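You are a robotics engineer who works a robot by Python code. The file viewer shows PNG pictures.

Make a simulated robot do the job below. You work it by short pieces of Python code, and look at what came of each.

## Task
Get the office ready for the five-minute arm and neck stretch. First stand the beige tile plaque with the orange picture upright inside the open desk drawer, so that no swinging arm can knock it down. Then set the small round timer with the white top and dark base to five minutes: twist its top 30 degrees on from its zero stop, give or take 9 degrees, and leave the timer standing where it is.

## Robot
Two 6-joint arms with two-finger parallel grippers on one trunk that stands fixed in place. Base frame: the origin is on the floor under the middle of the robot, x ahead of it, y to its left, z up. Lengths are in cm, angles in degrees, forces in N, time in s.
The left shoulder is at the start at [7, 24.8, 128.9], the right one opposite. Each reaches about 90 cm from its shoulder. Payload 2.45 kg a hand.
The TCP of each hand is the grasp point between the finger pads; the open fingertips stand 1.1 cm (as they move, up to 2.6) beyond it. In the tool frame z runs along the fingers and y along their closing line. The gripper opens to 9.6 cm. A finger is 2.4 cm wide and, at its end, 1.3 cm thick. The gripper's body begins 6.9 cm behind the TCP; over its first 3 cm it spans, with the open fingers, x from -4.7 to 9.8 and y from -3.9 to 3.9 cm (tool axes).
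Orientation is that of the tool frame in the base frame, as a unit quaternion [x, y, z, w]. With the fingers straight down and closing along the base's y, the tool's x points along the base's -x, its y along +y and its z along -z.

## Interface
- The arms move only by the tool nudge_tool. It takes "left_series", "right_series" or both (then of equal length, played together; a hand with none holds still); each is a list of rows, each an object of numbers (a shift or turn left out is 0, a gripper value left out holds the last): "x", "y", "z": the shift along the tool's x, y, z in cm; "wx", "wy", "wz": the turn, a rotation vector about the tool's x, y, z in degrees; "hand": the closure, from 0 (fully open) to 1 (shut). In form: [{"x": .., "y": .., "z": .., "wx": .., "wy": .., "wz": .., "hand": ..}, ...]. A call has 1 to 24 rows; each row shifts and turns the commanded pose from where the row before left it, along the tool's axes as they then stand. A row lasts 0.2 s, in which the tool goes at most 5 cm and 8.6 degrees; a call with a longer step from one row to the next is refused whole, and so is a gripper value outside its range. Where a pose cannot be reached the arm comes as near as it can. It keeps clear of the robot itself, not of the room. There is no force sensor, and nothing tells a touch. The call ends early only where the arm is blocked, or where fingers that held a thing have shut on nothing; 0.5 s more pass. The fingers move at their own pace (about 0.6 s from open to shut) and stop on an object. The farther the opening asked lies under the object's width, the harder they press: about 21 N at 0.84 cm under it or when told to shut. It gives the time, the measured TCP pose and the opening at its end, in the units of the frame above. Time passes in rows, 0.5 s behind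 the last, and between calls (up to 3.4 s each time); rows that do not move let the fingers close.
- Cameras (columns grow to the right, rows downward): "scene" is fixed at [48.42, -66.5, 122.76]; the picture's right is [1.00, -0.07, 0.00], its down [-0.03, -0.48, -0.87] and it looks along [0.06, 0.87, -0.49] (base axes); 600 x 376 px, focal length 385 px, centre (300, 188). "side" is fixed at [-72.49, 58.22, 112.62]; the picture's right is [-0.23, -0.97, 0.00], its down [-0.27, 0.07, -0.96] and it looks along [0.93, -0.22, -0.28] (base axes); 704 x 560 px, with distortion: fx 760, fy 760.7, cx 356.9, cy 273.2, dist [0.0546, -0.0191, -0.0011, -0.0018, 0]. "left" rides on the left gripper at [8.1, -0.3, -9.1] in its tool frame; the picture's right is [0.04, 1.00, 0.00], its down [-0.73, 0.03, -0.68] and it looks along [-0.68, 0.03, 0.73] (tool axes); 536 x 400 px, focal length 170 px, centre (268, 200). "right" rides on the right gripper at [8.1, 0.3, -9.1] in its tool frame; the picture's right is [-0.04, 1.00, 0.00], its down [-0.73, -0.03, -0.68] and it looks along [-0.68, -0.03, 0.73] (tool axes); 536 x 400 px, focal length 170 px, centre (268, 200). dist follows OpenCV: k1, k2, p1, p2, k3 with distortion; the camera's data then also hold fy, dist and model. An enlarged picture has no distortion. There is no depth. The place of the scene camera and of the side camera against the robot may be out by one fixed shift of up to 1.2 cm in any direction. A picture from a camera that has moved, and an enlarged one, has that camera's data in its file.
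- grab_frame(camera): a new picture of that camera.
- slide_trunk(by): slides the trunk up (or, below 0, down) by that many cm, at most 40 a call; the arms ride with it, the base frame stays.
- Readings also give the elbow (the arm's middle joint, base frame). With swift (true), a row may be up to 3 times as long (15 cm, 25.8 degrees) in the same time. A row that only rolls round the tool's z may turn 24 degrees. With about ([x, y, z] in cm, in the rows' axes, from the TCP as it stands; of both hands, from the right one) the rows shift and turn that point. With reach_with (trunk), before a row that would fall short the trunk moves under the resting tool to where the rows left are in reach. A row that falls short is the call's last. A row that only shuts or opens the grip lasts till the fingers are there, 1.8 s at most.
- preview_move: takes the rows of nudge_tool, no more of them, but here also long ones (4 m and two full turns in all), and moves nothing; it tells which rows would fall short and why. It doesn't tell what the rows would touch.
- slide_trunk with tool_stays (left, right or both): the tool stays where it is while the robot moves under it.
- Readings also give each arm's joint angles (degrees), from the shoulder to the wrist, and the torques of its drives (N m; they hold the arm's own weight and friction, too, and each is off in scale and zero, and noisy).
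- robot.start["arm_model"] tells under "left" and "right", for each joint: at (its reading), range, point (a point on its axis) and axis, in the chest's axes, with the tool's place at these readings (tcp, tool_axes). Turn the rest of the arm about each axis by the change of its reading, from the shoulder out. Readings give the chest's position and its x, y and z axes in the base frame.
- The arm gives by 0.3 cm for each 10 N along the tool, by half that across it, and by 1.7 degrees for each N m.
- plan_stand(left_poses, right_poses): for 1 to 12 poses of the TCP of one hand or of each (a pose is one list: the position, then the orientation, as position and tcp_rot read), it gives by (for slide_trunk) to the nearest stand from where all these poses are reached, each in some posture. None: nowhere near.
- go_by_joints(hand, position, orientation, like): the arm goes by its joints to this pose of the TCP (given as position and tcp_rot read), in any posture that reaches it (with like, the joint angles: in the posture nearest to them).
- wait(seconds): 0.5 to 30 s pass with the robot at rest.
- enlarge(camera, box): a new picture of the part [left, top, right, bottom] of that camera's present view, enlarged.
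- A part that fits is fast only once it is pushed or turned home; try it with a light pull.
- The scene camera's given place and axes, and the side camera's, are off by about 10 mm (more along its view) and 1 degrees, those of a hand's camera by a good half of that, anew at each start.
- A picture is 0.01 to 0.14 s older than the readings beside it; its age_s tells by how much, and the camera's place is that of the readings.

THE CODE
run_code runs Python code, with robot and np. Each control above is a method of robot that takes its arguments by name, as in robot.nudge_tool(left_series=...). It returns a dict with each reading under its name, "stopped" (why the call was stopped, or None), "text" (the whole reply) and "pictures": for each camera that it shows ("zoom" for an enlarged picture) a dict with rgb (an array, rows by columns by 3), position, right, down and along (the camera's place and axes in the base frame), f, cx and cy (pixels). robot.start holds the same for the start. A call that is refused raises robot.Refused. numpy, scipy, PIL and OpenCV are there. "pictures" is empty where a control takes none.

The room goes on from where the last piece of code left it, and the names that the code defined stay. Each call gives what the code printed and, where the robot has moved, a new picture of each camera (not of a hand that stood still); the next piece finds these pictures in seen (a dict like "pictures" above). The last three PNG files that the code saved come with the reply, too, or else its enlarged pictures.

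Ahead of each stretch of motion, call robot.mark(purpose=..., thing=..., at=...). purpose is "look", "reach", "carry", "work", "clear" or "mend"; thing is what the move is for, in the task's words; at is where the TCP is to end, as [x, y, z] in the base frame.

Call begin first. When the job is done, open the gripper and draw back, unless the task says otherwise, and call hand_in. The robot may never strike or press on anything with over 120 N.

Request:
begin()

```text
The code runs in /workdir/runs/start0.
time_s: 0.0
left_position: [36.0, 43.6, 100.71]
left_tcp_rot: [0.0, 1.0, -0.001, 0.0]
left_width: 9.58
left_joint angles: [152.3, 70.2, 0.0, 130.5, 84.9, 56.7, -133.1]
left_joint torques: [6.24, -19.21, -0.22, -0.08, 0.18, 0.04, -0.05]
left_elbow: [15.63, 60.24, 139.01]
right_position: [67.87, -24.71, 101.09]
right_tcp_rot: [-0.001, 1.0, -0.001, -0.001]
right_width: 9.59
right_joint angles: [113.3, 0.1, 0.0, 66.6, 0.0, -46.6, 0.0]
right_joint torques: [23.87, -0.31, -0.64, -6.59, -0.22, -0.07, 0.09]
right_elbow: [42.76, -24.72, 141.14]
trunk travel left (down, up): [-77.4, 6.6]
chest position: [0.46, 0.15, 128.87]
chest axes: [[1.0, 0.0, -0.0037], [0.0, 1.0, -0.0014], [0.0037, 0.0014, 1.0]]
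at 0 s; pictures: scene, right, left, side
```

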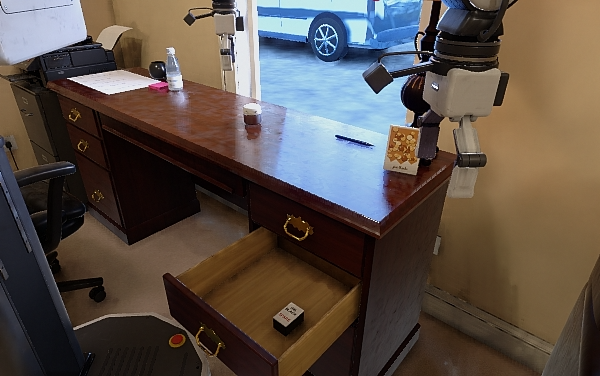

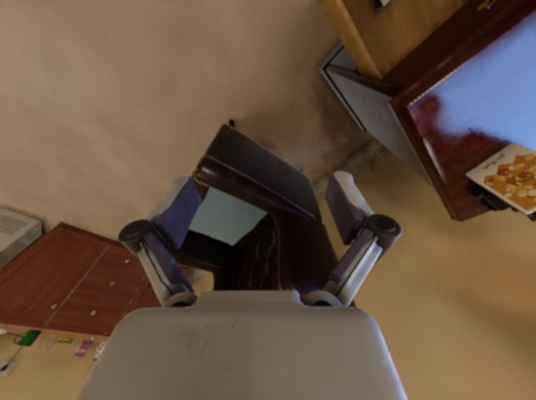

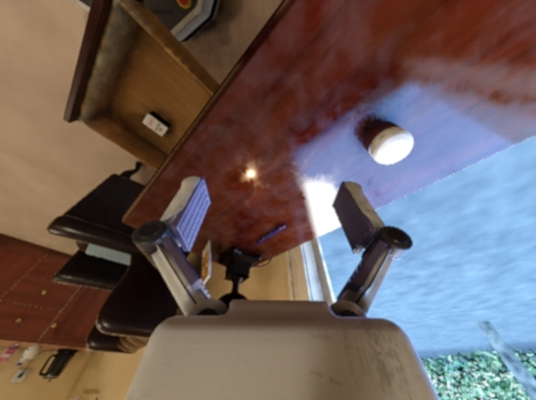

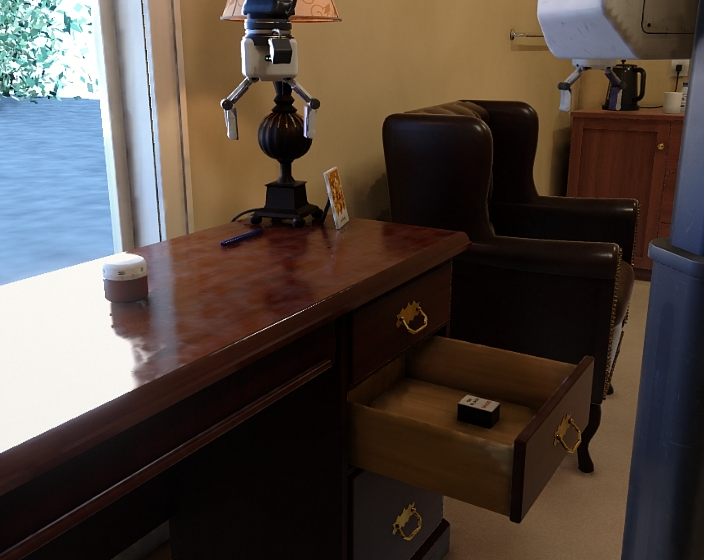

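```python
print(robot.start.keys())
for k,v in robot.start['pictures'].items():
    print(k,{a:b for a,b in v.items() if a!='rgb'})
print(robot.start['arm_model'])
Z={}
Z['sc_pl']=robot.enlarge(camera='scene',box=[355,110,455,190])
Z['si_pl']=robot.enlarge(camera='side',box=[275,145,395,245])
Z['r_pl']=robot.enlarge(camera='right',box=[436,125,536,235])
for k,v in Z.items(): print(k,v['text'],{a:b for a,b in v['pictures']['zoom'].items() if a!='rgb'})
```

```text
dict_keys(['stopped', 'text', 'time_s', 'left_position', 'left_tcp_rot', 'left_width', 'left_joint angles', 'left_joint torques', 'left_elbow', 'right_position', 'right_tcp_rot', 'right_width', 'right_joint angles', 'right_joint torques', 'right_elbow', 'trunk travel left (down, up)', 'chest position', 'chest axes', 'pictures', 'arm_model'])
scene {'position': array([ 48.42, -66.5 , 122.76]), 'right': array([ 0.9976, -0.0694,  0.    ]), 'down': array([-0.0337, -0.4842, -0.8743]), 'along': array([ 0.0607,  0.8722, -0.4853]), 'f': 384.9, 'cx': 300.0, 'cy': 188.0, 'age_s': 0.021}
right {'position': array([ 59.81, -24.39, 110.13]), 'right': array([ 0.0406,  0.9992, -0.0019]), 'down': array([ 0.735 , -0.0286,  0.6775]), 'along': array([ 0.6769, -0.0289, -0.7355]), 'f': 169.6, 'cx': 268.0, 'cy': 200.0, 'age_s': 0.048}
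left {'position': array([ 28.02,  43.12, 109.57]), 'right': array([-0.0396,  0.9992, -0.0026]), 'down': array([0.734 , 0.0308, 0.6785]), 'along': array([ 0.6781,  0.025 , -0.7346]), 'f': 169.6, 'cx': 268.0, 'cy': 200.0, 'age_s': 0.027}
side {'position': array([-72.49,  58.22, 112.62]), 'right': array([-0.2333, -0.9724,  0.    ]), 'down': array([-0.273 ,  0.0655, -0.9598]), 'along': array([ 0.9333, -0.2239, -0.2807]), 'f': 760.0, 'cx': 356.9, 'cy': 273.2, 'fy': 760.7, 'dist': array([ 0.0546, -0.0191, -0.0011, -0.0018,  0.    ]), 'model': 'radial', 'age_s': 0.045}
{'left': {'at': [152.31, 70.18, 0.0, 130.45, 84.86, 56.65, -133.07], 'range': [[-66.0, 170.0], [-23.0, 147.0], [0.0, 0.0], [2.0, 144.0], [-164.0, 164.0], [-115.0, 115.0], [-172.0, 172.0]], 'point': [[6.52, 17.41, 0.07], [6.52, 24.64, 0.08], [8.28, 35.24, 3.49], [15.14, 59.98, 10.01], [23.01, 56.13, 4.35], [35.15, 43.23, -7.23], [35.18, 43.24, -12.73]], 'axis': [[0.0, -1.0, -0.0014], [-0.8872, -0.0007, 0.4613], [0.0, 0.0, 0.0], [-0.434, 0.3402, -0.8342], [-0.5737, 0.6096, 0.5471], [0.7307, 0.6826, 0.0055], [-0.0062, -0.0015, 1.0]], 'slides': [False, False, False, False, False, False, False], 'tcp': [35.28, 43.26, -27.89], 'tool_axes': [[-1.0, 0.0004, -0.0062], [0.0004, 1.0, 0.0015], [0.0062, 0.0015, -1.0]]}, 'right': {'at': [113.34, 0.05, 0.0, 66.61, 0.0, -46.57, -0.05], 'range': [[-66.0, 170.0], [-23.0, 147.0], [0.0, 0.0], [2.0, 144.0], [-164.0, 164.0], [-115.0, 115.0], [-172.0, 172.0]], 'point': [[6.52, -17.77, 0.02], [6.52, -25.0, 0.01], [16.85, -25.02, 4.52], [42.2, -25.06, 12.19], [51.6, -25.06, 7.65], [67.06, -25.04, -6.79], [67.1, -25.03, -12.29]], 'axis': [[0.0, -1.0, -0.0014], [0.3996, 0.0013, -0.9167], [0.0, 0.0, 0.0], [0.0009, 1.0, 0.0018], [0.7307, 0.0006, -0.6827], [-0.0009, -1.0, -0.0018], [0.0065, 0.0018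, -1.0]], 'slides': [False, False, False, False, False, False, False], 'tcp': [67.19, -25.01, -27.45], 'tool_axes': [[-1.0, 0.0, -0.0065], [0.0, 1.0, 0.0018], [0.0065, 0.0018, -1.0]]}}
sc_pl 4.70 times; it has an f, cx and cy of its own {'position': array([ 48.42, -66.5 , 122.76]), 'right': array([ 0.9976, -0.0694,  0.    ]), 'down': array([-0.0337, -0.4842, -0.8743]), 'along': array([ 0.0607,  0.8722, -0.4853]), 'f': 1808.9, 'cx': -193.5, 'cy': 366.6, 'age_s': 0.021}
si_pl 5.65 times; it has an f, cx and cy of its own {'position': array([-72.49,  58.22, 112.62]), 'right': array([-0.2333, -0.9724,  0.    ]), 'down': array([-0.273 ,  0.0655, -0.9598]), 'along': array([ 0.9333, -0.2239, -0.2807]), 'f': 4292.9, 'cx': 475.4, 'cy': 721.9, 'age_s': 0.045}
r_pl 3.64 times; it has an f, cx and cy of its own {'position': array([ 59.81, -24.39, 110.13]), 'right': array([ 0.0406,  0.9992, -0.0019]), 'down': array([ 0.735 , -0.0286,  0.6775]), 'along': array([ 0.6769, -0.0289, -0.7355]), 'f': 616.6, 'cx': -438.5, 'cy': 272.7, 'age_s': 0.048}
at 0 s; pictures: 002_zoom.png, 003_zoom.png, 004_zoom.png
```

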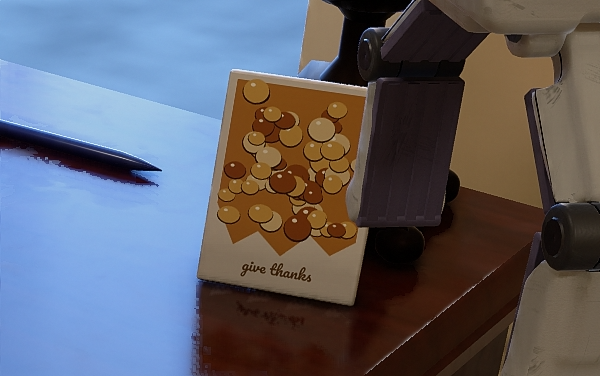

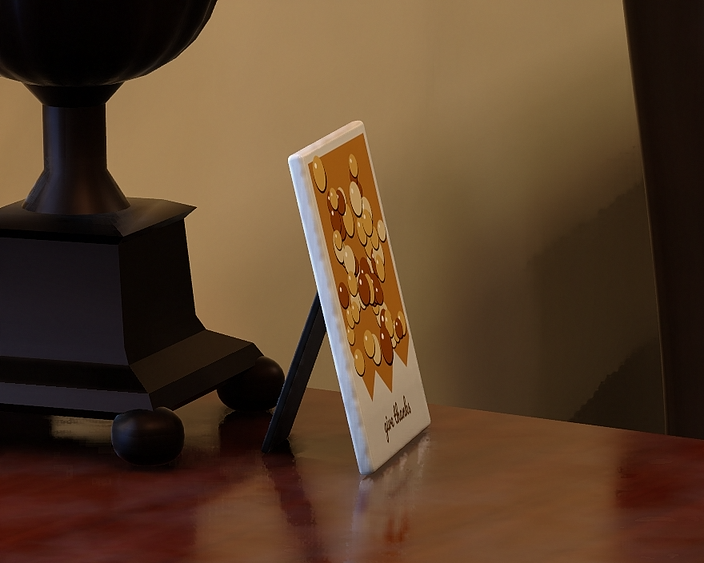

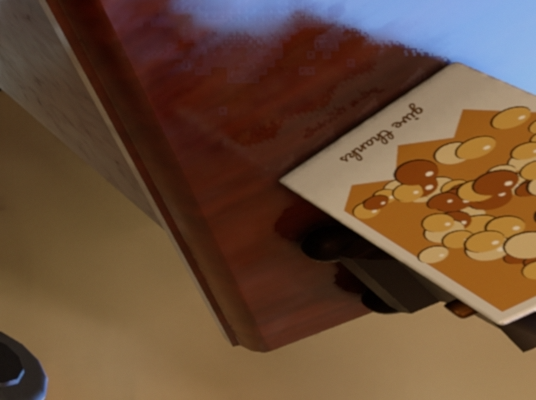

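```python
Z['sc_t']=robot.enlarge(camera='scene',box=[215,88,290,140])
Z['si_t']=robot.enlarge(camera='side',box=[75,235,180,320])
Z['l_t']=robot.enlarge(camera='left',box=[340,105,435,175])
```

```text
at 0 s; pictures: 005_zoom.png, 006_zoom.png, 007_zoom.png
```

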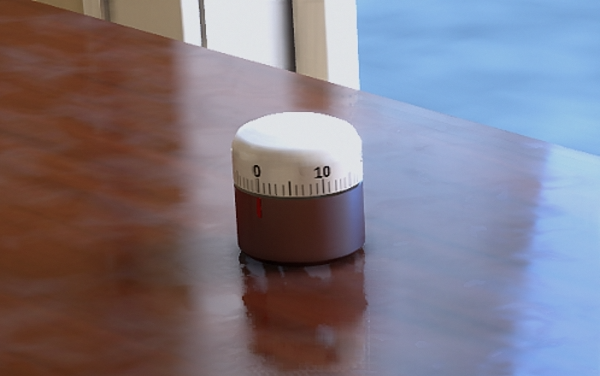

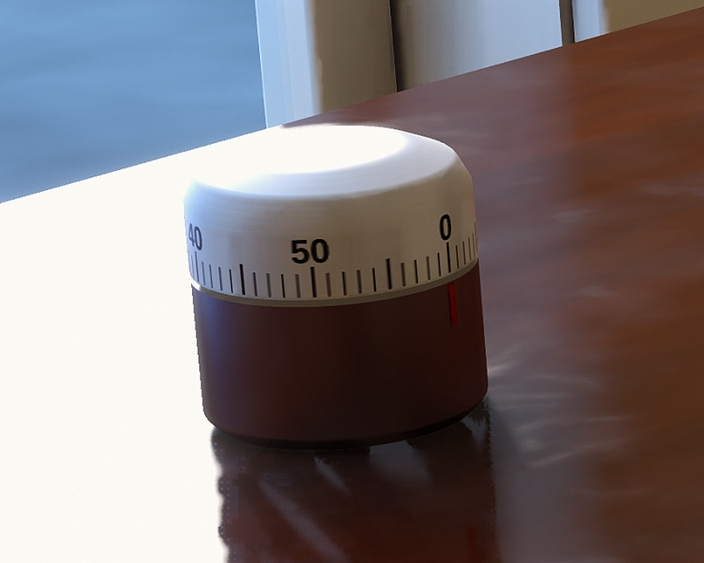

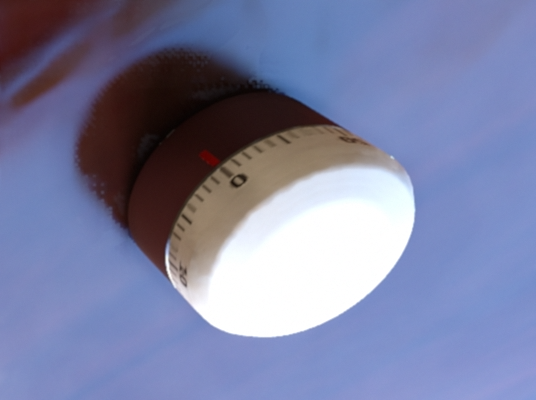

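```python
Z['sc_d']=robot.enlarge(camera='scene',box=[150,200,400,376])
Z['si_d']=robot.enlarge(camera='side',box=[330,310,610,540])
Z['l_d']=robot.enlarge(camera='left',box=[50,0,270,180])
```

```text
at 0 s; pictures: 008_zoom.png, 009_zoom.png, 010_zoom.png
```

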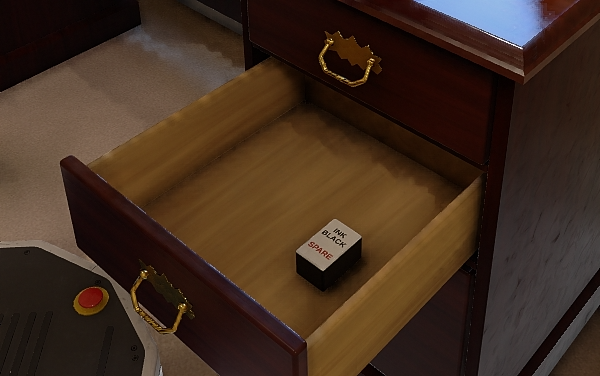

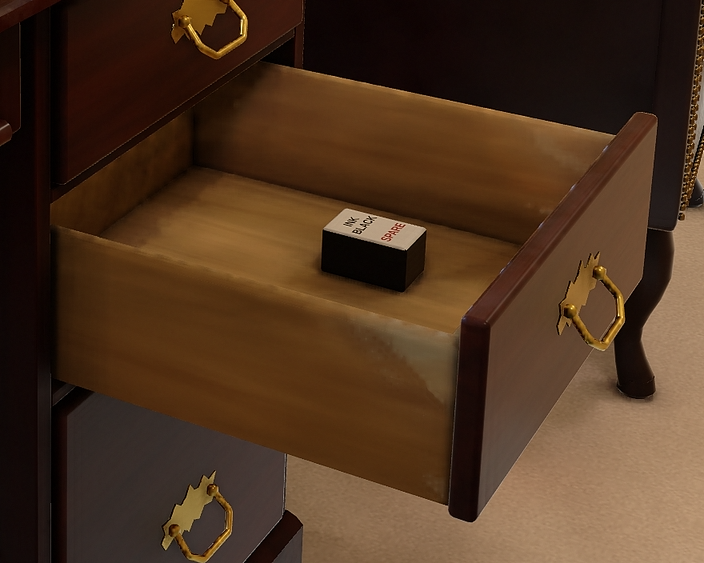

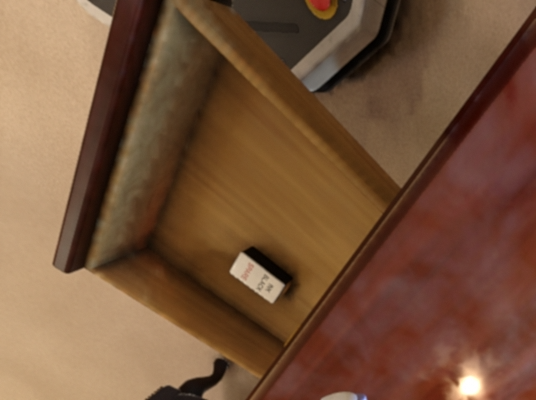

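```python
Z['l_p']=robot.enlarge(camera='left',box=[185,225,285,305])
Z['si_l']=robot.enlarge(camera='side',box=[180,0,480,260])
Z['sc_l']=robot.enlarge(camera='scene',box=[320,0,580,230])
```

```text
at 0 s; pictures: 011_zoom.png, 012_zoom.png, 013_zoom.png
```

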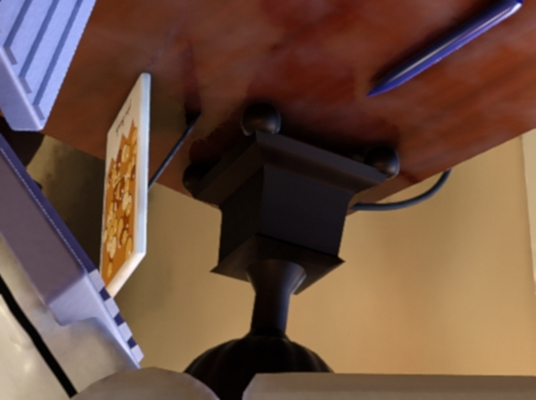

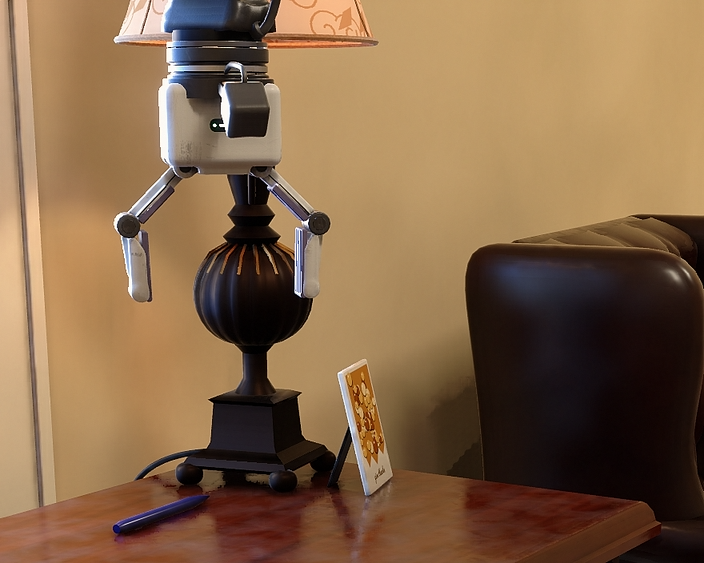

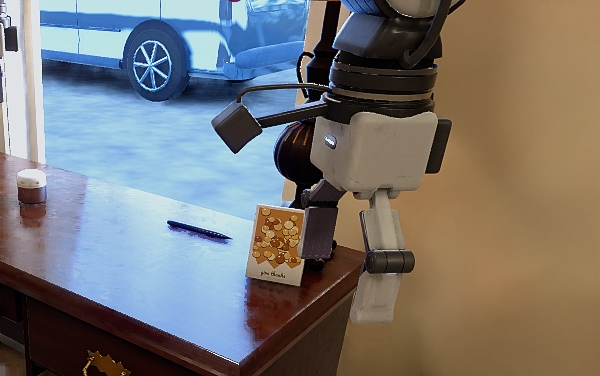

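```python
from scipy.spatial.transform import Rotation as R
from scipy.optimize import least_squares
import cv2
from PIL import Image
C={k:v['pictures']['zoom'] for k,v in Z.items()}
for k,v in robot.start['pictures'].items(): C[k]=v
def ray(c,u,v):
    if 'dist' in c:
        K=np.array([[c['f'],0,c['cx']],[0,c['fy'],c['cy']],[0,0,1.]])
        x,y=cv2.undistortPoints(np.array([[[u,v]]],float),K,np.array(c['dist'],float))[0,0]
    else:
        x,y=(u-c['cx'])/c['f'],(v-c['cy'])/c['f']
    d=np.array(c['along'])+x*np.array(c['right'])+y*np.array(c['down'])
    return np.array(c['position'],float),d/np.linalg.norm(d)
def proj(c,p):
    d=np.array(p,float)-c['position']
    x,y,z=d@c['right'],d@c['down'],d@c['along']
    if 'dist' in c:
        K=np.array([[c['f'],0,c['cx']],[0,c['fy'],c['cy']],[0,0,1.]])
        return cv2.projectPoints(np.array([[x,y,z]]),np.zeros(3),np.zeros(3),K,np.array(c['dist'],float))[0][0,0]
    return np.array([c['cx']+c['f']*x/z,c['cy']+c['f']*y/z])
def tri(*obs):
    A=np.zeros((3,3));b=np.zeros(3);rs=[]
    for k,u,v in obs:
        o,d=ray(C[k] if isinstance(k,str) else k,u,v);M=np.eye(3)-np.outer(d,d);A+=M;b+=M@o;rs.append((o,M))
    p=np.linalg.solve(A,b)
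    return p,[round(float(np.linalg.norm(M@(p-o))),2) for o,M in rs]
def onz(k,u,v,z):
    o,d=ray(C[k] if isinstance(k,str) else k,u,v);return o+d*(z-o[2])/d[2]
np.set_printoptions(precision=2,suppress=True)
P={
'pl_BL':[('sc_pl',197,278),('si_pl',367,476),('r_pl',453,63),('l_p',143,73)],
'pl_BR':[('sc_pl',353,305),('si_pl',431,424),('r_pl',280,180)],
'pl_TL':[('sc_pl',231,71),('si_pl',298,157),('l_p',137,254)],
'pl_TR':[('si_pl',363,122),('r_pl',502,322)],
'red_top':[('sc_t',258,199),('si_t',451,286),('l_t',217,164)],
'red_bot':[('sc_t',260,218),('si_t',454,325),('l_t',202,153)],
'zero':[('sc_t',257,171),('si_t',446,228),('l_t',238,181)],
'pen_tip':[('sc_pl',162,170),('l_p',367,95),('si_l',210,497)],
'ink1':[('sc_d',335,219),('si_d',346,208),('l_d',272,303)],
'ink2':[('sc_d',361,237),('si_d',346,208),('l_d',272,303)],
'ink_a':[('sc_d',335,219),('si_d',323,229),('l_d',286,284)],
'ink_c':[('sc_d',296,252),('si_d',406,250),('l_d',242,251)],
'ink_d':[('sc_d',323,271),('si_d',426,229),('l_d',229,271)],
'dr_front_R_top':[('sc_d',303,345),('si_d',640,113),('l_d',68,272)],
'dr_front_L_top':[('sc_d',72,156),('si_d',463,319)],
'desk_corner':[('sc_d',524,68),('side',469,242),('right',391,101)],
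}
for k,o in P.items(): print(k,*tri(*o))
```

```text
pl_BL [77.25 25.74 76.66] [0.29, 0.81, 0.66, 0.29]
pl_BR [85.09 21.84 76.62] [0.33, 0.71, 0.65]
pl_TL [78.75 28.07 88.38] [0.24, 0.56, 0.39]
pl_TR [85.89 24.39 88.35] [0.54, 0.54]
red_top [38.94 63.25 80.11] [0.1, 0.6, 0.51]
red_bot [38.97 63.23 79.18] [0.11, 0.62, 0.53]
zero [38.96 63.26 81.45] [0.07, 0.59, 0.54]
pen_tip [79.05 40.73 77.12] [0.27, 0.3, 0.54]
ink1 [52.57  6.08 49.37] [1.44, 0.35, 1.39]
ink2 [54.74  4.83 47.6 ] [0.78, 0.75, 0.14]
ink_a [51.68  8.05 47.48] [0.72, 0.73, 0.03]
ink_c [46.9   3.14 47.49] [0.75, 0.73, 0.03]
ink_d [49.94  0.04 47.55] [0.72, 0.77, 0.16]
dr_front_R_top [ 47.77 -16.08  56.4 ] [0.81, 0.72, 0.19]
dr_front_L_top [20.63 11.16 56.69] [0.69, 0.69]
desk_corner [69.67 -0.53 74.34] [0.56, 1.01, 1.46]
at 0 s; pictures: none, as the robot has not moved
```

```python
def zoom(name,cam,box):
    r=robot.enlarge(camera=cam,box=box);C[name]=r['pictures']['zoom'];return C[name]
zoom('si_lh','side',[205,50,335,154])
zoom('sc_lh','scene',[160,0,310,100])
zoom('si_rh','side',[540,45,640,125])
for k,h in (('si_lh','left'),('sc_lh','left'),('si_rh','right'),('sc_l','right')):
    p=np.array(robot.start[h+'_position']);r=R.from_quat(robot.start[h+'_tcp_rot'])
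    for s in (1,-1):
        print(k,s,[proj(C[k],p+r.apply([x,s*4.79,1.1])) for x in (1.2,-1.2)])
```

```text
si_lh 1 [array([218.46, 526.62]), array([209.56, 515.67])]
si_lh -1 [array([586.46, 515.39]), array([570.27, 504.88])]
sc_lh 1 [array([262.35, 250.06]), array([294. , 249.6])]
sc_lh -1 [array([248.68, 278.1 ]), array([282.94, 277.56])]
si_rh 1 [array([264.81, 497.24]), array([222.26, 490.55])]
si_rh -1 [array([570.35, 489.92]), array([523.98, 483.42])]
sc_l 1 [array([287.95, 268.53]), array([315.89, 267.7 ])]
sc_l -1 [array([331.22, 326.69]), array([364.26, 325.51])]
at 0 s; pictures: 014_zoom.png, 015_zoom.png, 016_zoom.png
```

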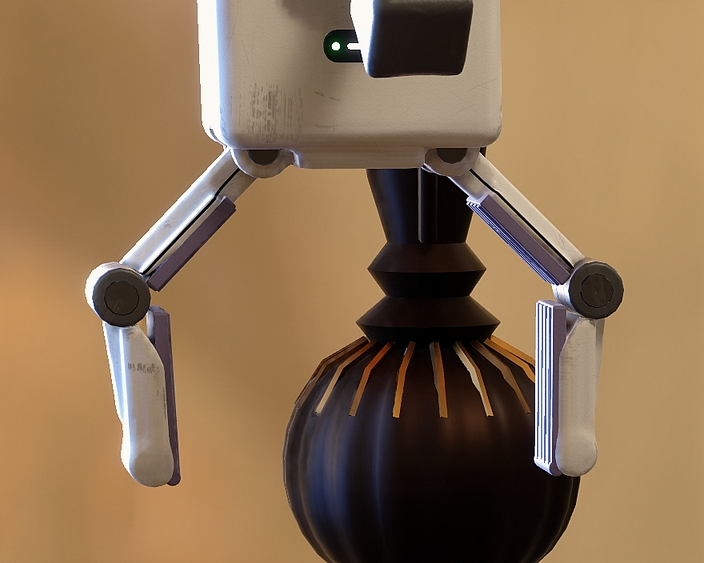

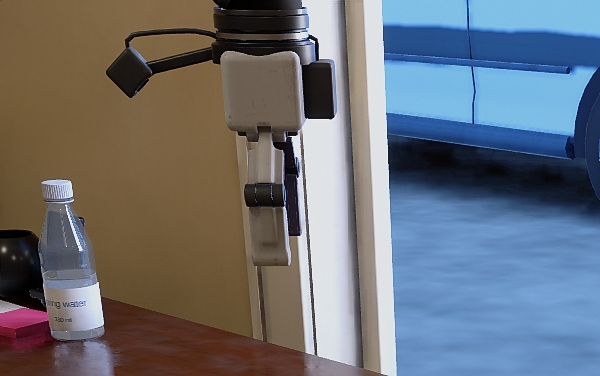

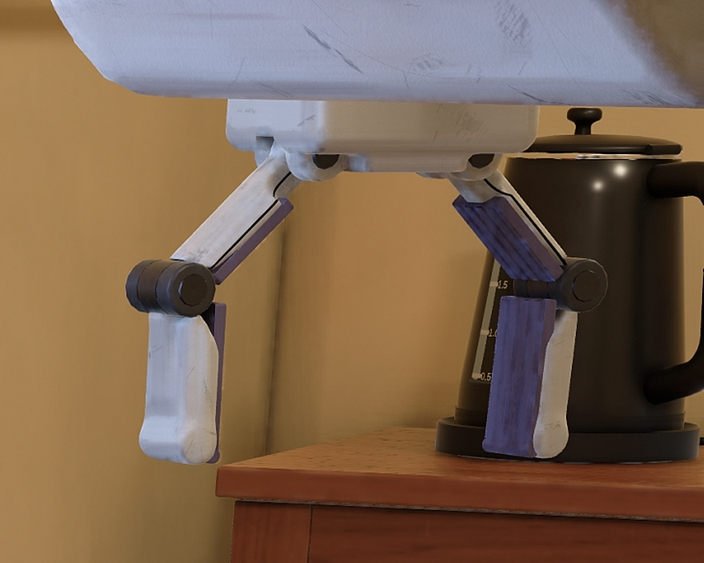

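```python
def camname(k):
    return {'sc':'scene','si':'side','l':'left','r':'right'}.get(k.split('_')[0],k)
def tp(h,x,y,z=1.1):
    return np.array(robot.start[h+'_position'])+R.from_quat(robot.start[h+'_tcp_rot']).apply([x,y,z])
KN=[('si_lh',180,485,tp('left',1.15,4.79)),('si_lh',551,475,tp('left',1.15,-4.79)),('si_lh',535,464,tp('left',-1.15,-4.79)),
('si_rh',220,463,tp('right',1.15,4.79)),('si_rh',528,457,tp('right',1.15,-4.79)),('si_rh',483,450,tp('right',-1.15,-4.79)),
('sc_lh',271,265,tp('left',0,-5.3)),('sc_lh',300,236,tp('left',-1.15,4.79)),
('sc_pl',356,227,tp('right',1.15,4.79)),('sc_pl',440,226,tp('right',-1.15,4.79))]
for k in ('ink1','desk_corner'): P.pop(k,None)
cams=['scene','side','left','right']
CAL={c:np.zeros(6) for c in cams}
def corr(k,cal=None):
    cal=cal or CAL
    c=dict(C[k]);x=cal[camname(k)]
    M=np.array([c['right'],c['down'],c['along']]).T
    M2=M@R.from_rotvec(np.radians(x[3:])).as_matrix()
    c['position']=c['position']+M@x[:3];c['right'],c['down'],c['along']=M2.T
    return c
def ctri(*obs): return tri(*[(corr(k),u,v) for k,u,v in obs])
def conz(k,u,v,z): return onz(corr(k),u,v,z)
def BA():
    global CAL
    names=list(P)
    x0=np.concatenate([np.zeros(24)]+[tri(*P[n])[0] for n in names])
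    def res(x):
        cal={c:x[6*i:6*i+6] for i,c in enumerate(cams)}
        cc={}
        def g(k):
            if k not in cc: cc[k]=corr(k,cal)
            return cc[k]
        r=[]
        for c in cams:
            s=np.array([.7,.7,1.1,.7,.7,.7])*(1 if c in('scene','side') else .5)
            r+=list(cal[c]/s)
        for k,u,v,p in KN: r+=list((proj(g(k),p)-[u,v])/(3.0))
        for i,n in enumerate(names):
            p=x[24+3*i:27+3*i]
            for k,u,v in P[n]: r+=list((proj(g(k),p)-[u,v])/2.0)
        return np.array(r)
    s=least_squares(res,x0,loss='soft_l1')
    CAL={c:s.x[6*i:6*i+6] for i,c in enumerate(cams)}
    print(CAL,s.cost)
    print('known',res(s.x)[24:24+2*len(KN)]*3)
    out={}
    for i,n in enumerate(names):
        out[n]=s.x[24+3*i:27+3*i];print(n,out[n],ctri(*P[n])[1])
    return out
X=BA()
```

```text
{'scene': array([-0.61,  0.98,  1.62,  0.28,  0.03, -0.24]), 'side': array([ 0.49,  0.86, -0.05, -0.09,  0.27, -0.13]), 'left': array([-0.06, -0.17, -0.01,  0.64, -0.2 ,  0.11]), 'right': array([ 0.06, -0.19,  0.13,  0.19,  0.01, -0.06])} 8.96936268712746
known [ 1.25 -0.68 -1.22 -0.14 -0.36  1.37  1.9  -0.58 -1.25 -0.49 -0.28  0.56
 -0.23 -0.17 -0.82  0.48  1.84  1.02 -2.92  0.12]
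pl_BL [76.52 25.27 76.16] [0.03, 0.06, 0.05, 0.08]
pl_BR [84.1  21.14 76.29] [0.02, 0.01, 0.01]
pl_TL [77.72 27.54 87.73] [0.07, 0.03, 0.06]
pl_TR [85.18 23.53 87.82] [0.03, 0.03]
red_top [38.51 62.75 79.43] [0.01, 0.01, 0.01]
red_bot [38.53 62.74 78.51] [0.01, 0.02, 0.02]
zero [38.52 62.76 80.77] [0.02, 0.01, 0.01]
pen_tip [78.03 40.16 76.55] [0.02, 0.09, 0.09]
ink2 [53.87  4.46 47.24] [0.04, 0.04, 0.03]
ink_a [50.88  7.59 47.16] [0.07, 0.12, 0.15]
ink_c [46.12  2.73 47.15] [0.07, 0.07, 0.1]
ink_d [49.1  -0.29 47.18] [0.09, 0.1, 0.15]
dr_front_R_top [ 46.96 -16.42  56.11] [0.02, 0.13, 0.13]
dr_front_L_top [20.35 10.65 56.1 ] [0.02, 0.02]
at 0 s; pictures: none, as the robot has not moved
```

```python
u=np.array([.7071,.7071,0]);w=np.array([-.7071,.7071,0])
def D(p): return np.array([p@u,p@w,p[2]])
def show(n,*o):
    p,e=ctri(*o);print(n,p,e,'desk',D(p));return p
show('ink bottom d',('sc_d',323,291),('si_d',425,270))
show('ink bottom c',('sc_d',297,272),('si_d',405,292))
show('floor front R',('l_d',150,246),('si_d',560,255))
show('strut foot',('si_pl',266,451),('l_p',198,113))
show('TL back',('si_pl',289,159),('l_p',146,254))
show('BL back',('si_pl',360,473),('l_p',150,74))
show('ball near',('si_pl',148,436),('l_p',261,119))
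show('ball right',('si_pl',251,384),('l_p',199,178),('sc_pl',399,243),('r_pl',322,243))
show('ball left',('si_l',189,473),('l_p',381,161))
show('lamp neck',('si_l',254,360),('l_p',271,315))
for n,o in dict(floorBL=('sc_d',305,103,44.1),floorBR=('si_d',194,166,44.1),floorFR=('l_d',150,246,44.1),rimL=('sc_d',272,58,54.5),rimLf=('sc_d',88,166,54.5),rimR=('sc_d',482,177,54.5),rimRs=('si_d',262,62,54.5),rimLs=('si_d',52,224,54.5),rimLfs=('si_d',459,334,54.5),rimRfs=('si_d',613,136,54.5),
   edge1=('sc_d',524,48,76.1),edge2=('l_d',400,203,76.1),edge3=('sc_d',524,68,74.5),topdr=('sc_d',249,42,56.5),topdr2=('si_d',62,184,56.5)).items():
    p=conz(*o);print(n,p,D(p))
for n in X: print(n,D(X[n]))
zoom('si_sh','side',[200,0,360,128]);
```

```text
ink bottom d [49.07 -0.25 43.76] [0.11, 0.11] desk [ 34.52 -34.88  43.76]
ink bottom c [46.12  2.7  43.74] [0.11, 0.11] desk [ 34.52 -30.7   43.74]
floor front R [ 46.11 -10.89  45.77] [0.85, 0.85] desk [ 24.9  -40.31  45.77]
strut foot [81.37 28.13 76.18] [0.02, 0.02] desk [ 77.43 -37.64  76.18]
TL back [78.25 27.86 87.58] [0.1, 0.1] desk [ 75.03 -35.63  87.58]
BL back [76.62 25.61 76.26] [0.06, 0.06] desk [ 72.29 -36.07  76.26]
ball near [80.25 32.81 77.22] [0.07, 0.07] desk [ 79.95 -33.55  77.22]
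ball right [88.97 27.21 77.04] [0.08, 0.06, 0.19, 0.23] desk [ 82.15 -43.67  77.04]
ball left [85.32 41.16 77.34] [0.02, 0.02] desk [ 89.43 -31.23  77.34]
lamp neck [85.68 34.57 88.04] [0.08, 0.08] desk [ 85.02 -36.14  88.04]
floorBL [47.65 34.53 44.1 ] [58.11 -9.28 44.1 ]
floorBR [71.06 11.68 44.1 ] [ 58.5  -41.99  44.1 ]
floorFR [ 46.68 -13.46  44.1 ] [ 23.49 -42.52  44.1 ]
rimL [43.18 31.66 54.5 ] [52.91 -8.15 54.5 ]
rimLf [21.94 10.59 54.5 ] [23.   -8.03 54.5 ]
rimR [68.    5.79 54.5 ] [ 52.17 -43.99  54.5 ]
rimRs [68.07  6.8  54.5 ] [ 52.94 -43.32  54.5 ]
rimLs [41.94 31.17 54.5 ] [51.7  -7.61 54.5 ]
rimLfs [21.38 10.33 54.5 ] [22.43 -7.81 54.5 ]
rimRfs [ 46.88 -14.3   54.5 ] [ 23.04 -43.27  54.5 ]
edge1 [69.3   0.34 76.1 ] [ 49.24 -48.76  76.1 ]
edge2 [33.74 34.96 76.1 ] [48.58  0.87 76.1 ]
edge3 [69.19 -0.77 74.5 ] [ 48.38 -49.47  74.5 ]
topdr [39.99 32.94 56.5 ] [51.56 -4.98 56.5 ]
topdr2 [43.91 30.   56.5 ] [52.26 -9.83 56.5 ]
pl_BL [ 71.97 -36.24  76.16]
pl_BR [ 74.42 -44.51  76.29]
pl_TL [ 74.43 -35.48  87.73]
pl_TR [ 76.87 -43.59  87.82]
red_top [71.6  17.14 79.43]
red_bot [71.61 17.12 78.51]
zero [71.62 17.14 80.77]
pen_tip [ 83.57 -26.78  76.55]
ink2 [ 41.24 -34.94  47.24]
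ink_a [ 41.34 -30.61  47.16]
ink_c [ 34.54 -30.68  47.15]
ink_d [ 34.52 -34.92  47.18]
dr_front_R_top [ 21.59 -44.81  56.11]
dr_front_L_top [21.92 -6.86 56.1 ]
at 0 s; pictures: 017_zoom.png
```

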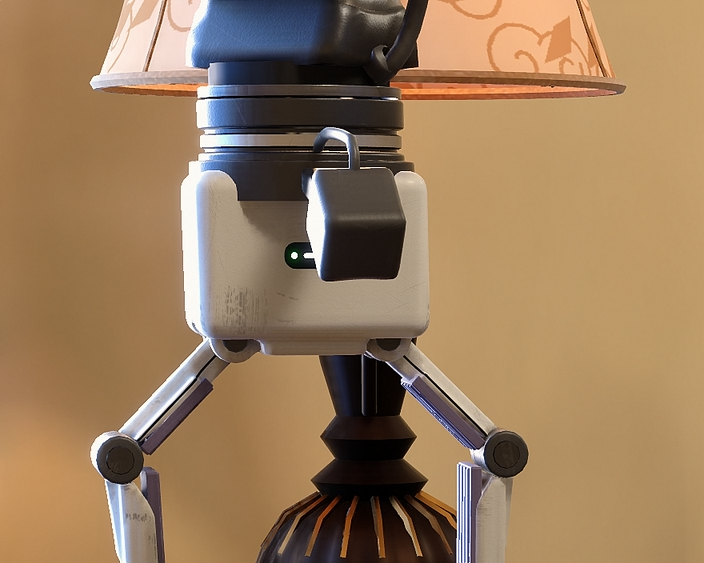

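```python
AM=robot.start['arm_model']['left']
def fk(q,cp=None,ca=None):
    cp=np.array(robot.start['chest position'] if cp is None else cp);ca=np.array(robot.start['chest axes'] if ca is None else ca).T
    Rm=np.eye(3);t=np.zeros(3);pts=[]
    for i in range(7):
        a=np.array(AM['axis'][i]);p=np.array(AM['point'][i])
        pts.append(cp+ca@(Rm@p+t))
        if np.linalg.norm(a)<.5: continue
        r=R.from_rotvec(a/np.linalg.norm(a)*np.radians(q[i]-AM['at'][i])).as_matrix()
        t=t+Rm@(p-r@p);Rm=Rm@r
    return cp+ca@(Rm@np.array(AM['tcp'])+t),R.from_matrix(ca@Rm@np.array(AM['tool_axes']).T),np.array(pts)
def ik(p,r,q0,dz=0):
    cp=np.array(robot.start['chest position'])+[0,0,dz];idx=[0,1,3,4,5,6]
    def full(x):
        q=np.zeros(7);q[idx]=x;return q
    def f(x):
        a,b,_=fk(full(x),cp);return np.r_[a-p,(b*r.inv()).as_rotvec()*20]
    rg=np.array(AM['range'])[idx]
    s=least_squares(f,np.clip(np.array(q0)[idx],rg[:,0]+.01,rg[:,1]-.01),bounds=(rg[:,0],rg[:,1]))
    return full(s.x),np.linalg.norm(s.fun),fk(full(s.x),cp)[2]
lamp=np.array([87.0,34.3])
def on_lamp(k,uu,v):
    o,d=ray(corr(k),uu,v);n=np.r_[lamp-o[:2],0];n/=np.linalg.norm(n);return o+d*((np.r_[lamp,0]-o)@n)/(d@n)
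print('shade',on_lamp('si_sh',90,83),on_lamp('si_sh',627,88),'ball',on_lamp('si_l',193,290),on_lamp('si_l',313,292),on_lamp('si_l',254,349),on_lamp('si_l',254,238))
e=(X['pl_BR']-X['pl_BL'])+(X['pl_TR']-X['pl_TL']);e[2]=0;e/=np.linalg.norm(e)
up=(X['pl_TL']+X['pl_TR']-X['pl_BL']-X['pl_BR'])/2;up-=e*(up@e);H=np.linalg.norm(up);up/=H
nb=np.cross(up,e);print(e,up,nb,H)
topc=(X['pl_TL']+X['pl_TR'])/2+nb*.27
th=np.radians(30)
zt=e*np.sin(th)-up*np.cos(th);Rg=R.from_matrix(np.array([np.cross(nb,zt),nb,zt]).T)
pg=topc-2.6*e-1.2*up;print(pg,Rg.as_quat())
ppre=pg-8*zt
def B(uu,ww,z): return u*uu+w*ww+np.array([0,0,z])
q0=robot.start['left_joint angles']
Rdown=R.from_quat([0,1,0,0])
for dz in (0,-8,-12,-16,-20):
    print('dz',dz)
    for n,p,r in [('pre',ppre,Rg),('g',pg,Rg)]+[('place%d'%y,B(36,-18,54.2),R.from_euler('z',y,degrees=True)*Rg) for y in (0,25,50)]+[('timer',np.array([40,65,82.]),Rdown)]:
        q,err,pts=ik(p,r,q0,dz);print(' ',n,q,round(err,2),'elbow',pts[3],'wrist',pts[5])
print(robot.plan_stand(left_poses=[list(pg)+list(Rg.as_quat()),list(B(36,-18,54.2))+list(Rg.as_quat())])['text'])
```

```text
shade [ 88.76  46.25 117.24] [ 85.22  22.2  117.18] ball [87.82 39.88 94.6 ] [86.16 28.56 94.33] [87.   34.27 88.91] [86.96 34.03 99.45]
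[ 0.88 -0.48  0.  ] [0.1  0.19 0.98] [ 0.46  0.86 -0.22] 11.839385810738422
[79.17 26.77 86.55] [ 0.21  0.94 -0.17  0.22]
dz 0
  pre [ 93.82  12.59   0.    43.43  42.9  -42.38 -68.11] 0.0 elbow [ 43.78  32.98 128.25] wrist [ 69.14  38.38 110.76]
  g [ 73.52   8.3    0.    10.4   38.71 -49.05 -54.32] 1.03 elbow [ 41.76  30.21 115.38] wrist [ 70.62  34.71 104.18]
  place0 [  50.71   -3.86    0.     62.    146.6   -39.46 -171.26] 0.0 elbow [ 34.04  22.26 102.76] wrist [30.96 21.09 71.66]
  place25 [ 151.4   147.      0.    107.89   57.81   53.1  -172.  ] 29.04 elbow [-5.39 45.26 99.74] wrist [24.11 41.66 89.98]
  place50 [ 151.27  147.      0.    102.87   63.75   47.73 -172.  ] 29.53 elbow [-5.46 45.26 99.77] wrist [23.33 43.13 87.73]
  timer [ 106.38   58.25    0.     84.86  113.37   16.69 -172.  ] 2.76 elbow [ 26.83  56.74 131.5 ] wrist [ 38.46  61.74 102.9 ]
dz -8
  pre [105.    13.31   0.    52.45  38.24 -42.9  -64.77] 0.0 elbow [ 43.1   33.44 127.37] wrist [ 69.14  38.38 110.76]
  g [ 89.49   9.03   0.    30.72  38.35 -47.28 -57.76] 0.0 elbow [ 44.07  30.69 117.47] wrist [ 71.94  35.14 104.  ]
  place0 [  64.2    -3.9     0.     83.67  147.17  -46.37 -172.  ] 1.21 elbow [ 39.39  22.23 101.79] wrist [31.93 21.79 71.42]
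  place25 [ 151.32  147.      0.    113.99   56.66   54.51 -172.  ] 24.09 elbow [-5.43 45.26 91.76] wrist [24.57 39.91 84.73]
  place50 [ 150.41  147.      0.    110.71   59.05   48.95 -166.11] 25.18 elbow [-5.89 45.26 91.96] wrist [23.74 40.85 82.96]
  timer [ 128.89   70.41    0.     90.5   102.09   37.43 -172.  ] 1.85 elbow [ 18.73  60.19 126.4 ] wrist [ 39.02  62.86 102.75]
dz -12
  pre [109.69  13.53   0.    54.76  35.36 -44.26 -61.94] 0.0 elbow [ 42.42  33.58 126.29] wrist [ 69.14  38.38 110.76]
  g [ 96.12   9.3    0.    37.86  37.4  -46.57 -57.87] 0.0 elbow [ 44.19  30.86 117.77] wrist [ 71.94  35.14 104.  ]
  place0 [  70.41   -4.3     0.     92.71  147.71  -48.58 -172.  ] 1.64 elbow [ 41.25  21.97 101.42] wrist [32.31 21.85 71.45]
  place25 [ 151.47  147.      0.    117.15   56.08   55.39 -172.  ] 21.82 elbow [-5.35 45.26 87.72] wrist [24.8  39.03 82.25]
  place50 [ 150.21  147.      0.    115.31   55.56   50.48 -161.18] 23.23 elbow [-5.99 45.26 88.  ] wrist [23.95 39.54 81.01]
  timer [ 142.86   77.98    0.     92.6    95.69   51.49 -172.  ] 1.59 elbow [ 14.17  61.55 121.27] wrist [ 39.28  63.2  102.69]
dz -16
  pre [113.88  13.64   0.    55.9   32.47 -46.29 -58.76] 0.0 elbow [ 41.62  33.65 124.85] wrist [ 69.14  38.38 110.76]
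  g [101.51   9.49   0.    42.15  35.71 -47.15 -56.57] 0.0 elbow [ 43.92  30.99 117.26] wrist [ 71.94  35.14 104.  ]
  place0 [  76.53   -5.12    0.    101.07  148.79  -50.37 -172.  ] 1.92 elbow [ 42.66  21.44 101.17] wrist [32.57 21.7  71.56]
  place25 [ 151.8   147.      0.    120.36   55.51   56.42 -172.  ] 19.71 elbow [-5.19 45.26 83.65] wrist [25.03 38.15 79.87]
  place50 [ 73.92 -21.65   0.   103.9   18.78  61.44  30.44] 0.0 elbow [ 39.69  10.92 100.25] wrist [27.13 12.57 71.65]
  timer [ 157.63   85.56    0.     93.8    89.62   67.39 -172.  ] 1.53 elbow [ 10.95  62.26 114.41] wrist [ 39.88  63.29 102.59]
dz -20
  pre [117.59  13.65   0.    55.93  29.73 -48.97 -55.43] 0.0 elbow [ 40.78  33.66 123.07] wrist [ 69.14  38.38 110.76]
  g [106.12   9.62   0.    44.61  33.67 -48.62 -54.48] 0.0 elbow [ 43.43  31.07 116.21] wrist [ 71.94  35.14 104.  ]
  place0 [  82.63   -6.52    0.    108.95  150.53  -52.   -172.  ] 2.02 elbow [ 43.61  20.52 101.04] wrist [32.64 21.34 71.76]
  place25 [ 152.33  147.      0.    123.62   54.95   57.63 -172.  ] 17.8 elbow [-4.92 45.26 79.54] wrist [25.26 37.28 77.59]
  place50 [ 150.67  147.      0.    124.86   48.73   55.31 -151.19] 19.77 elbow [-5.76 45.26 79.9 ] wrist [24.31 36.96 77.67]
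  timer [ 166.85   87.81    0.     94.04   88.39   77.99 -172.  ] 1.76 elbow [ 10.32  62.34 109.59] wrist [ 40.77  63.25 102.51]
by: None
at 0 s; pictures: scene, side
```

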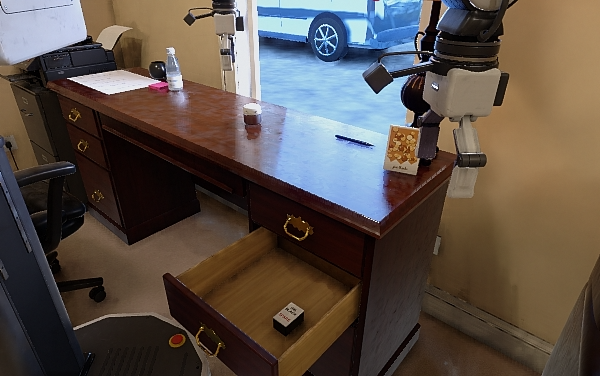

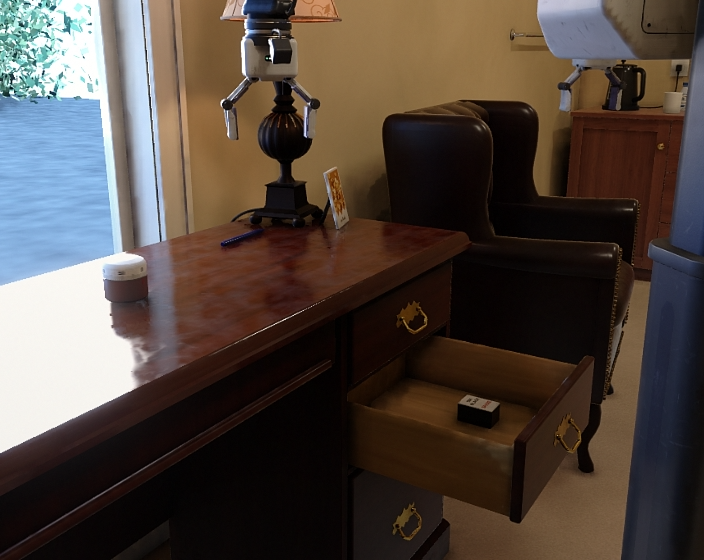

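```python
from scipy.spatial.transform import Slerp
RG=np.array(AM['range']);IDX=[0,1,3,4,5,6]
def margin(q): return np.min(np.minimum(q-RG[:,0],RG[:,1]-q)[IDX])
def lin(wps,n=6):
    out=[]
    for (a,ra),(b,rb) in zip(wps[:-1],wps[1:]):
        s=Slerp([0,1],R.concatenate([ra,rb]))
        for t in np.linspace(0,1,n+1)[1:]: out.append((a+(b-a)*t,s(t)))
    return out
def sim(path,q,dz):
    qs=[np.array(q)];es=[];ps=[]
    for p,r in path:
        q,er,pts=ik(p,r,q,dz);qs.append(q);es.append(er);ps.append(pts)
    return np.array(qs),np.array(es),np.array(ps)
Rz=lambda a:R.from_euler('z',a,degrees=True)
for dz in (-8,-14):
  qg,_,_=ik(pg,Rg,q0,dz)
  for uu,ww in ((36,-18),(39,-18)):
    for y in (-60,-45,-30,-15,0,15,30,45,60):
        rp=Rz(y)*Rg
        path=lin([(pg,Rg),(B(uu,ww,92),rp),(B(uu,ww,54.2),rp)],8)
        qs,es,ps=sim(path,qg,dz)
        print(dz,uu,ww,y,'err',es.max().round(2),'margin',min(margin(q) for q in qs).round(1),'step',np.abs(np.diff(qs,axis=0)).max().round(0),'min|q5|',np.abs(qs[:,5]).min().round(0),qs[-1].round(0),'elb',D(ps[-1,3]).round(0),'wr',D(ps[-1,5]).round(0))
```

```text
-8 36 -18 -60 err 0.47 margin 0.0 step 25.0 min|q5| 30.0 [  66.   -2.    0.   69.   76.  -31. -160.] elb [ 45. -12. 103.] wr [ 46. -13.  72.]
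-8 36 -18 -45 err 1.48 margin 0.0 step 26.0 min|q5| 30.0 [  66.   -1.    0.   74.   99.  -32. -170.] elb [ 45. -11. 103.] wr [ 44. -11.  72.]
-8 36 -18 -30 err 2.33 margin 0.0 step 27.0 min|q5| 28.0 [  66.   -1.    0.   77.  115.  -36. -172.] elb [ 45. -11. 103.] wr [43. -9. 71.]
-8 36 -18 -15 err 2.69 margin 0.0 step 28.0 min|q5| 25.0 [  65.   -2.    0.   80.  130.  -40. -172.] elb [ 45. -11. 102.] wr [41. -8. 71.]
-8 36 -18 0 err 1.98 margin 0.0 step 30.0 min|q5| 24.0 [  64.   -4.    0.   84.  147.  -46. -172.] elb [ 44. -12. 102.] wr [38. -7. 71.]
-8 36 -18 15 err 1.98 margin 0.0 step 31.0 min|q5| 21.0 [  63.   -7.    0.   87.  164.  -53. -172.] elb [ 42. -13. 101.] wr [34. -7. 72.]
-8 36 -18 30 err 3.62 margin 0.0 step 32.0 min|q5| 20.0 [  62.   -6.    0.   86.  164.  -55. -160.] elb [ 42. -13. 101.] wr [35. -6. 71.]
-8 36 -18 45 err 6.27 margin 0.0 step 38.0 min|q5| 19.0 [  62.   -6.    0.   86.  164.  -55. -147.] elb [ 42. -12. 101.] wr [35. -6. 71.]
-8 36 -18 60 err 8.8 margin 0.0 step 44.0 min|q5| 18.0 [  63.   -5.    0.   86.  164.  -51. -134.] elb [ 43. -13. 101.] wr [36. -6. 71.]
-8 39 -18 -60 err 0.0 margin 3.1 step 23.0 min|q5| 30.0 [  66.    1.    0.   64.   68.  -33. -153.] elb [ 46. -11. 103.] wr [ 49. -13.  72.]
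-8 39 -18 -45 err 0.72 margin 0.0 step 25.0 min|q5| 29.0 [  66.    1.    0.   70.   91.  -33. -163.] elb [ 46. -10. 103.] wr [ 47. -11.  72.]
-8 39 -18 -30 err 1.67 margin 0.0 step 26.0 min|q5| 27.0 [  66.    1.    0.   75.  113.  -35. -171.] elb [ 46. -10. 103.] wr [45. -9. 72.]
-8 39 -18 -15 err 2.24 margin 0.0 step 27.0 min|q5| 25.0 [  66.    0.    0.   78.  128.  -39. -172.] elb [ 46. -11. 103.] wr [43. -8. 72.]
-8 39 -18 0 err 1.82 margin 0.0 step 28.0 min|q5| 23.0 [  65.   -2.    0.   82.  145.  -45. -172.] elb [ 45. -11. 102.] wr [40. -7. 72.]
-8 39 -18 15 err 0.67 margin 0.0 step 30.0 min|q5| 21.0 [  64.   -5.    0.   85.  162.  -51. -171.] elb [ 43. -13. 102.] wr [37. -7. 72.]
-8 39 -18 30 err 2.8 margin 0.0 step 31.0 min|q5| 20.0 [  64.   -5.    0.   85.  164.  -53. -160.] elb [ 43. -12. 101.] wr [37. -7. 71.]
-8 39 -18 45 err 5.47 margin 0.0 step 37.0 min|q5| 18.0 [  63.   -4.    0.   84.  164.  -52. -148.] elb [ 43. -12. 101.] wr [37. -6. 71.]
-8 39 -18 60 err 8.04 margin 0.0 step 43.0 min|q5| 17.0 [  64.   -4.    0.   84.  164.  -49. -134.] elb [ 44. -12. 102.] wr [38. -7. 72.]
-14 36 -18 -60 err 0.45 margin 0.0 step 20.0 min|q5| 30.0 [  76.   -2.    0.   83.   85.  -30. -169.] elb [ 47. -14. 103.] wr [ 46. -13.  72.]
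-14 36 -18 -45 err 1.46 margin 0.0 step 21.0 min|q5| 31.0 [  76.   -1.    0.   86.  100.  -33. -172.] elb [ 47. -13. 103.] wr [ 45. -11.  71.]
-14 36 -18 -30 err 2.31 margin 0.0 step 23.0 min|q5| 27.0 [  75.   -1.    0.   89.  114.  -37. -172.] elb [ 47. -13. 102.] wr [ 44. -10.  71.]
-14 36 -18 -15 err 2.71 margin 0.0 step 24.0 min|q5| 25.0 [  74.   -2.    0.   93.  130.  -42. -172.] elb [ 47. -13. 102.] wr [42. -9. 71.]
-14 36 -18 0 err 2.22 margin 0.0 step 25.0 min|q5| 22.0 [  73.   -5.    0.   97.  148.  -50. -172.] elb [ 45. -14. 101.] wr [38. -8. 71.]
-14 36 -18 15 err 3.45 margin 0.0 step 26.0 min|q5| 21.0 [  72.   -8.    0.  100.  164.  -58. -171.] elb [ 43. -16. 100.] wr [35. -7. 72.]
-14 36 -18 30 err 4.8 margin 0.0 step 31.0 min|q5| 18.0 [  71.   -7.    0.  100.  164.  -60. -160.] elb [ 43. -15. 100.] wr [35. -6. 71.]
-14 36 -18 45 err 6.26 margin 0.0 step 36.0 min|q5| 17.0 [  71.   -6.    0.  100.  164.  -60. -147.] elb [ 44. -15. 100.] wr [35. -6. 71.]
-14 36 -18 60 err 8.81 margin 0.0 step 44.0 min|q5| 15.0 [  72.   -6.    0.  100.  164.  -56. -134.] elb [ 44. -15. 101.] wr [36. -6. 72.]
-14 39 -18 -60 err 0.0 margin 3.3 step 19.0 min|q5| 30.0 [  76.    1.    0.   80.   76.  -31. -162.] elb [ 48. -12. 103.] wr [ 49. -13.  72.]
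-14 39 -18 -45 err 0.71 margin 0.0 step 20.0 min|q5| 30.0 [  76.    1.    0.   85.   98.  -33. -172.] elb [ 48. -12. 103.] wr [ 47. -11.  72.]
-14 39 -18 -30 err 1.66 margin 0.0 step 22.0 min|q5| 27.0 [  76.    2.    0.   87.  112.  -36. -172.] elb [ 48. -12. 103.] wr [46. -9. 71.]
-14 39 -18 -15 err 2.23 margin 0.0 step 23.0 min|q5| 24.0 [  75.    1.    0.   91.  127.  -41. -172.] elb [ 48. -12. 102.] wr [44. -8. 71.]
-14 39 -18 0 err 1.84 margin 0.0 step 24.0 min|q5| 22.0 [  74.   -1.    0.   95.  145.  -47. -172.] elb [ 47. -13. 102.] wr [41. -7. 71.]
-14 39 -18 15 err 2.13 margin 0.0 step 25.0 min|q5| 20.0 [  73.   -6.    0.   99.  164.  -56. -172.] elb [ 44. -15. 101.] wr [37. -7. 72.]
-14 39 -18 30 err 2.93 margin 0.0 step 31.0 min|q5| 18.0 [  72.   -5.    0.   99.  164.  -57. -160.] elb [ 45. -14. 101.] wr [37. -6. 71.]
-14 39 -18 45 err 5.47 margin 0.0 step 34.0 min|q5| 16.0 [  72.   -4.    0.   98.  164.  -57. -148.] elb [ 45. -14. 101.] wr [38. -6. 71.]
-14 39 -18 60 err 8.04 margin 0.0 step 42.0 min|q5| 15.0 [  73.   -4.    0.   98.  164.  -54. -135.] elb [ 46. -14. 101.] wr [38. -7. 72.]
at 0 s; pictures: none, as the robot has not moved
```

```python
for dz in (-4,-7,-10):
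  qg,er,_=ik(pg,Rg,[90,9,0,30,38,-47,-58],dz);print('grasp',dz,qg,er)
  for uu,ww in ((38,-18),):
    for y in (0,15,30,45):
        rp=Rz(y)*Rg
        qp,er,pts=ik(B(uu,ww,54.2),rp,[70,-10,0,90,0,55,20],dz)
        qs,es,ps=sim(lin([(B(uu,ww,54.2),rp),(B(uu,ww,91),rp)],8),qp,dz)
        print(dz,uu,ww,y,'err',es.max().round(2),'margin',min(margin(q) for q in qs).round(1),qp.round(0),qs[-1].round(0),'elb',D(pts[3]).round(0),'wr',D(pts[5]).round(0))
for y in (0,15,30,45):
    rp=Rz(y)*Rg
    print(y,robot.plan_stand(left_poses=[list(pg)+list(Rg.as_quat()),list(B(38,-18,54.2))+list(rp.as_quat()),list(B(38,-18,91))+list(rp.as_quat())])['text'],robot.plan_stand(left_poses=[list(B(38,-18,54.2))+list(rp.as_quat())])['text'])
print(robot.plan_stand(left_poses=[list(pg)+list(Rg.as_quat())])['text'])
```

```text
grasp -4 [ 76.92   8.65   0.    10.4   36.54 -53.71 -51.88] 0.02355657771348409
-4 38 -18 0 err 0.0 margin 4.7 [ 58.  -3.   0.  73. -33.  43.   7.] [115.  -8.   0. 139. -30.  54.   8.] elb [ 43. -10. 103.] wr [39. -7. 72.]
-4 38 -18 15 err 0.0 margin 2.2 [ 58.  -5.   0.  75. -18.  47.   9.] [115. -17.   0. 142. -18.  61.  21.] elb [ 41. -11. 102.] wr [36. -7. 72.]
-4 38 -18 30 err 0.91 margin 0.0 [57. -8.  0. 76. -3. 50. 14.] [114. -23.   0. 143. -10.  63.  35.] elb [ 39. -12. 102.] wr [33. -8. 72.]
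-4 38 -18 45 err 2.91 margin 0.0 [ 56. -12.   0.  75.  11.  51.  19.] [114. -23.   0. 143.  -5.  63.  46.] elb [ 38. -13. 102.] wr [ 31. -10.  72.]
grasp -7 [ 87.48   8.95   0.    28.12  38.38 -47.81 -57.34] 2.4132531288118993e-12
-7 38 -18 0 err 0.0 margin 1.9 [ 63.  -3.   0.  81. -31.  46.   5.] [121.  -9.   0. 142. -32.  52.  11.] elb [ 44. -11. 102.] wr [39. -7. 72.]
-7 38 -18 15 err 0.35 margin 0.0 [ 62.  -6.   0.  83. -17.  51.   8.] [121. -18.   0. 144. -21.  58.  25.] elb [ 42. -12. 102.] wr [36. -7. 72.]
-7 38 -18 30 err 1.47 margin 0.0 [62. -9.  0. 84. -3. 54. 14.] [121. -23.   0. 144. -14.  58.  39.] elb [ 40. -14. 102.] wr [33. -8. 72.]
-7 38 -18 45 err 3.33 margin 0.0 [ 61. -13.   0.  83.  11.  55.  20.] [120. -23.   0. 144.  -9.  58.  49.] elb [ 38. -15. 102.] wr [ 31. -10.  72.]
grasp -10 [ 93.02   9.17   0.    34.78  38.   -46.71 -58.05] 1.3747804836599073e-10
-10 38 -18 0 err 0.21 margin 0.0 [ 68.  -3.   0.  89. -30.  48.   3.] [127.  -9.   0. 144. -36.  49.  15.] elb [ 45. -13. 102.] wr [39. -7. 72.]
-10 38 -18 15 err 1.45 margin 0.0 [ 67.  -6.   0.  91. -16.  53.   8.] [128. -19.   0. 144. -27.  51.  31.] elb [ 43. -14. 101.] wr [36. -7. 72.]
-10 38 -18 30 err 2.44 margin 0.0 [ 66. -10.   0.  91.  -2.  57.  15.] [128. -23.   0. 144. -21.  51.  44.] elb [ 41. -15. 101.] wr [33. -8. 72.]
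-10 38 -18 45 err 4.0 margin 0.0 [ 66. -14.   0.  91.  11.  57.  22.] [128. -23.   0. 144. -16.  49.  54.] elb [ 39. -17. 101.] wr [ 31. -10.  72.]
0 by: None by: -10.0
15 by: None by: -10.0
30 by: None by: -10.0
45 by: None by: -10.0
by: None
at 0 s; pictures: scene, side
```

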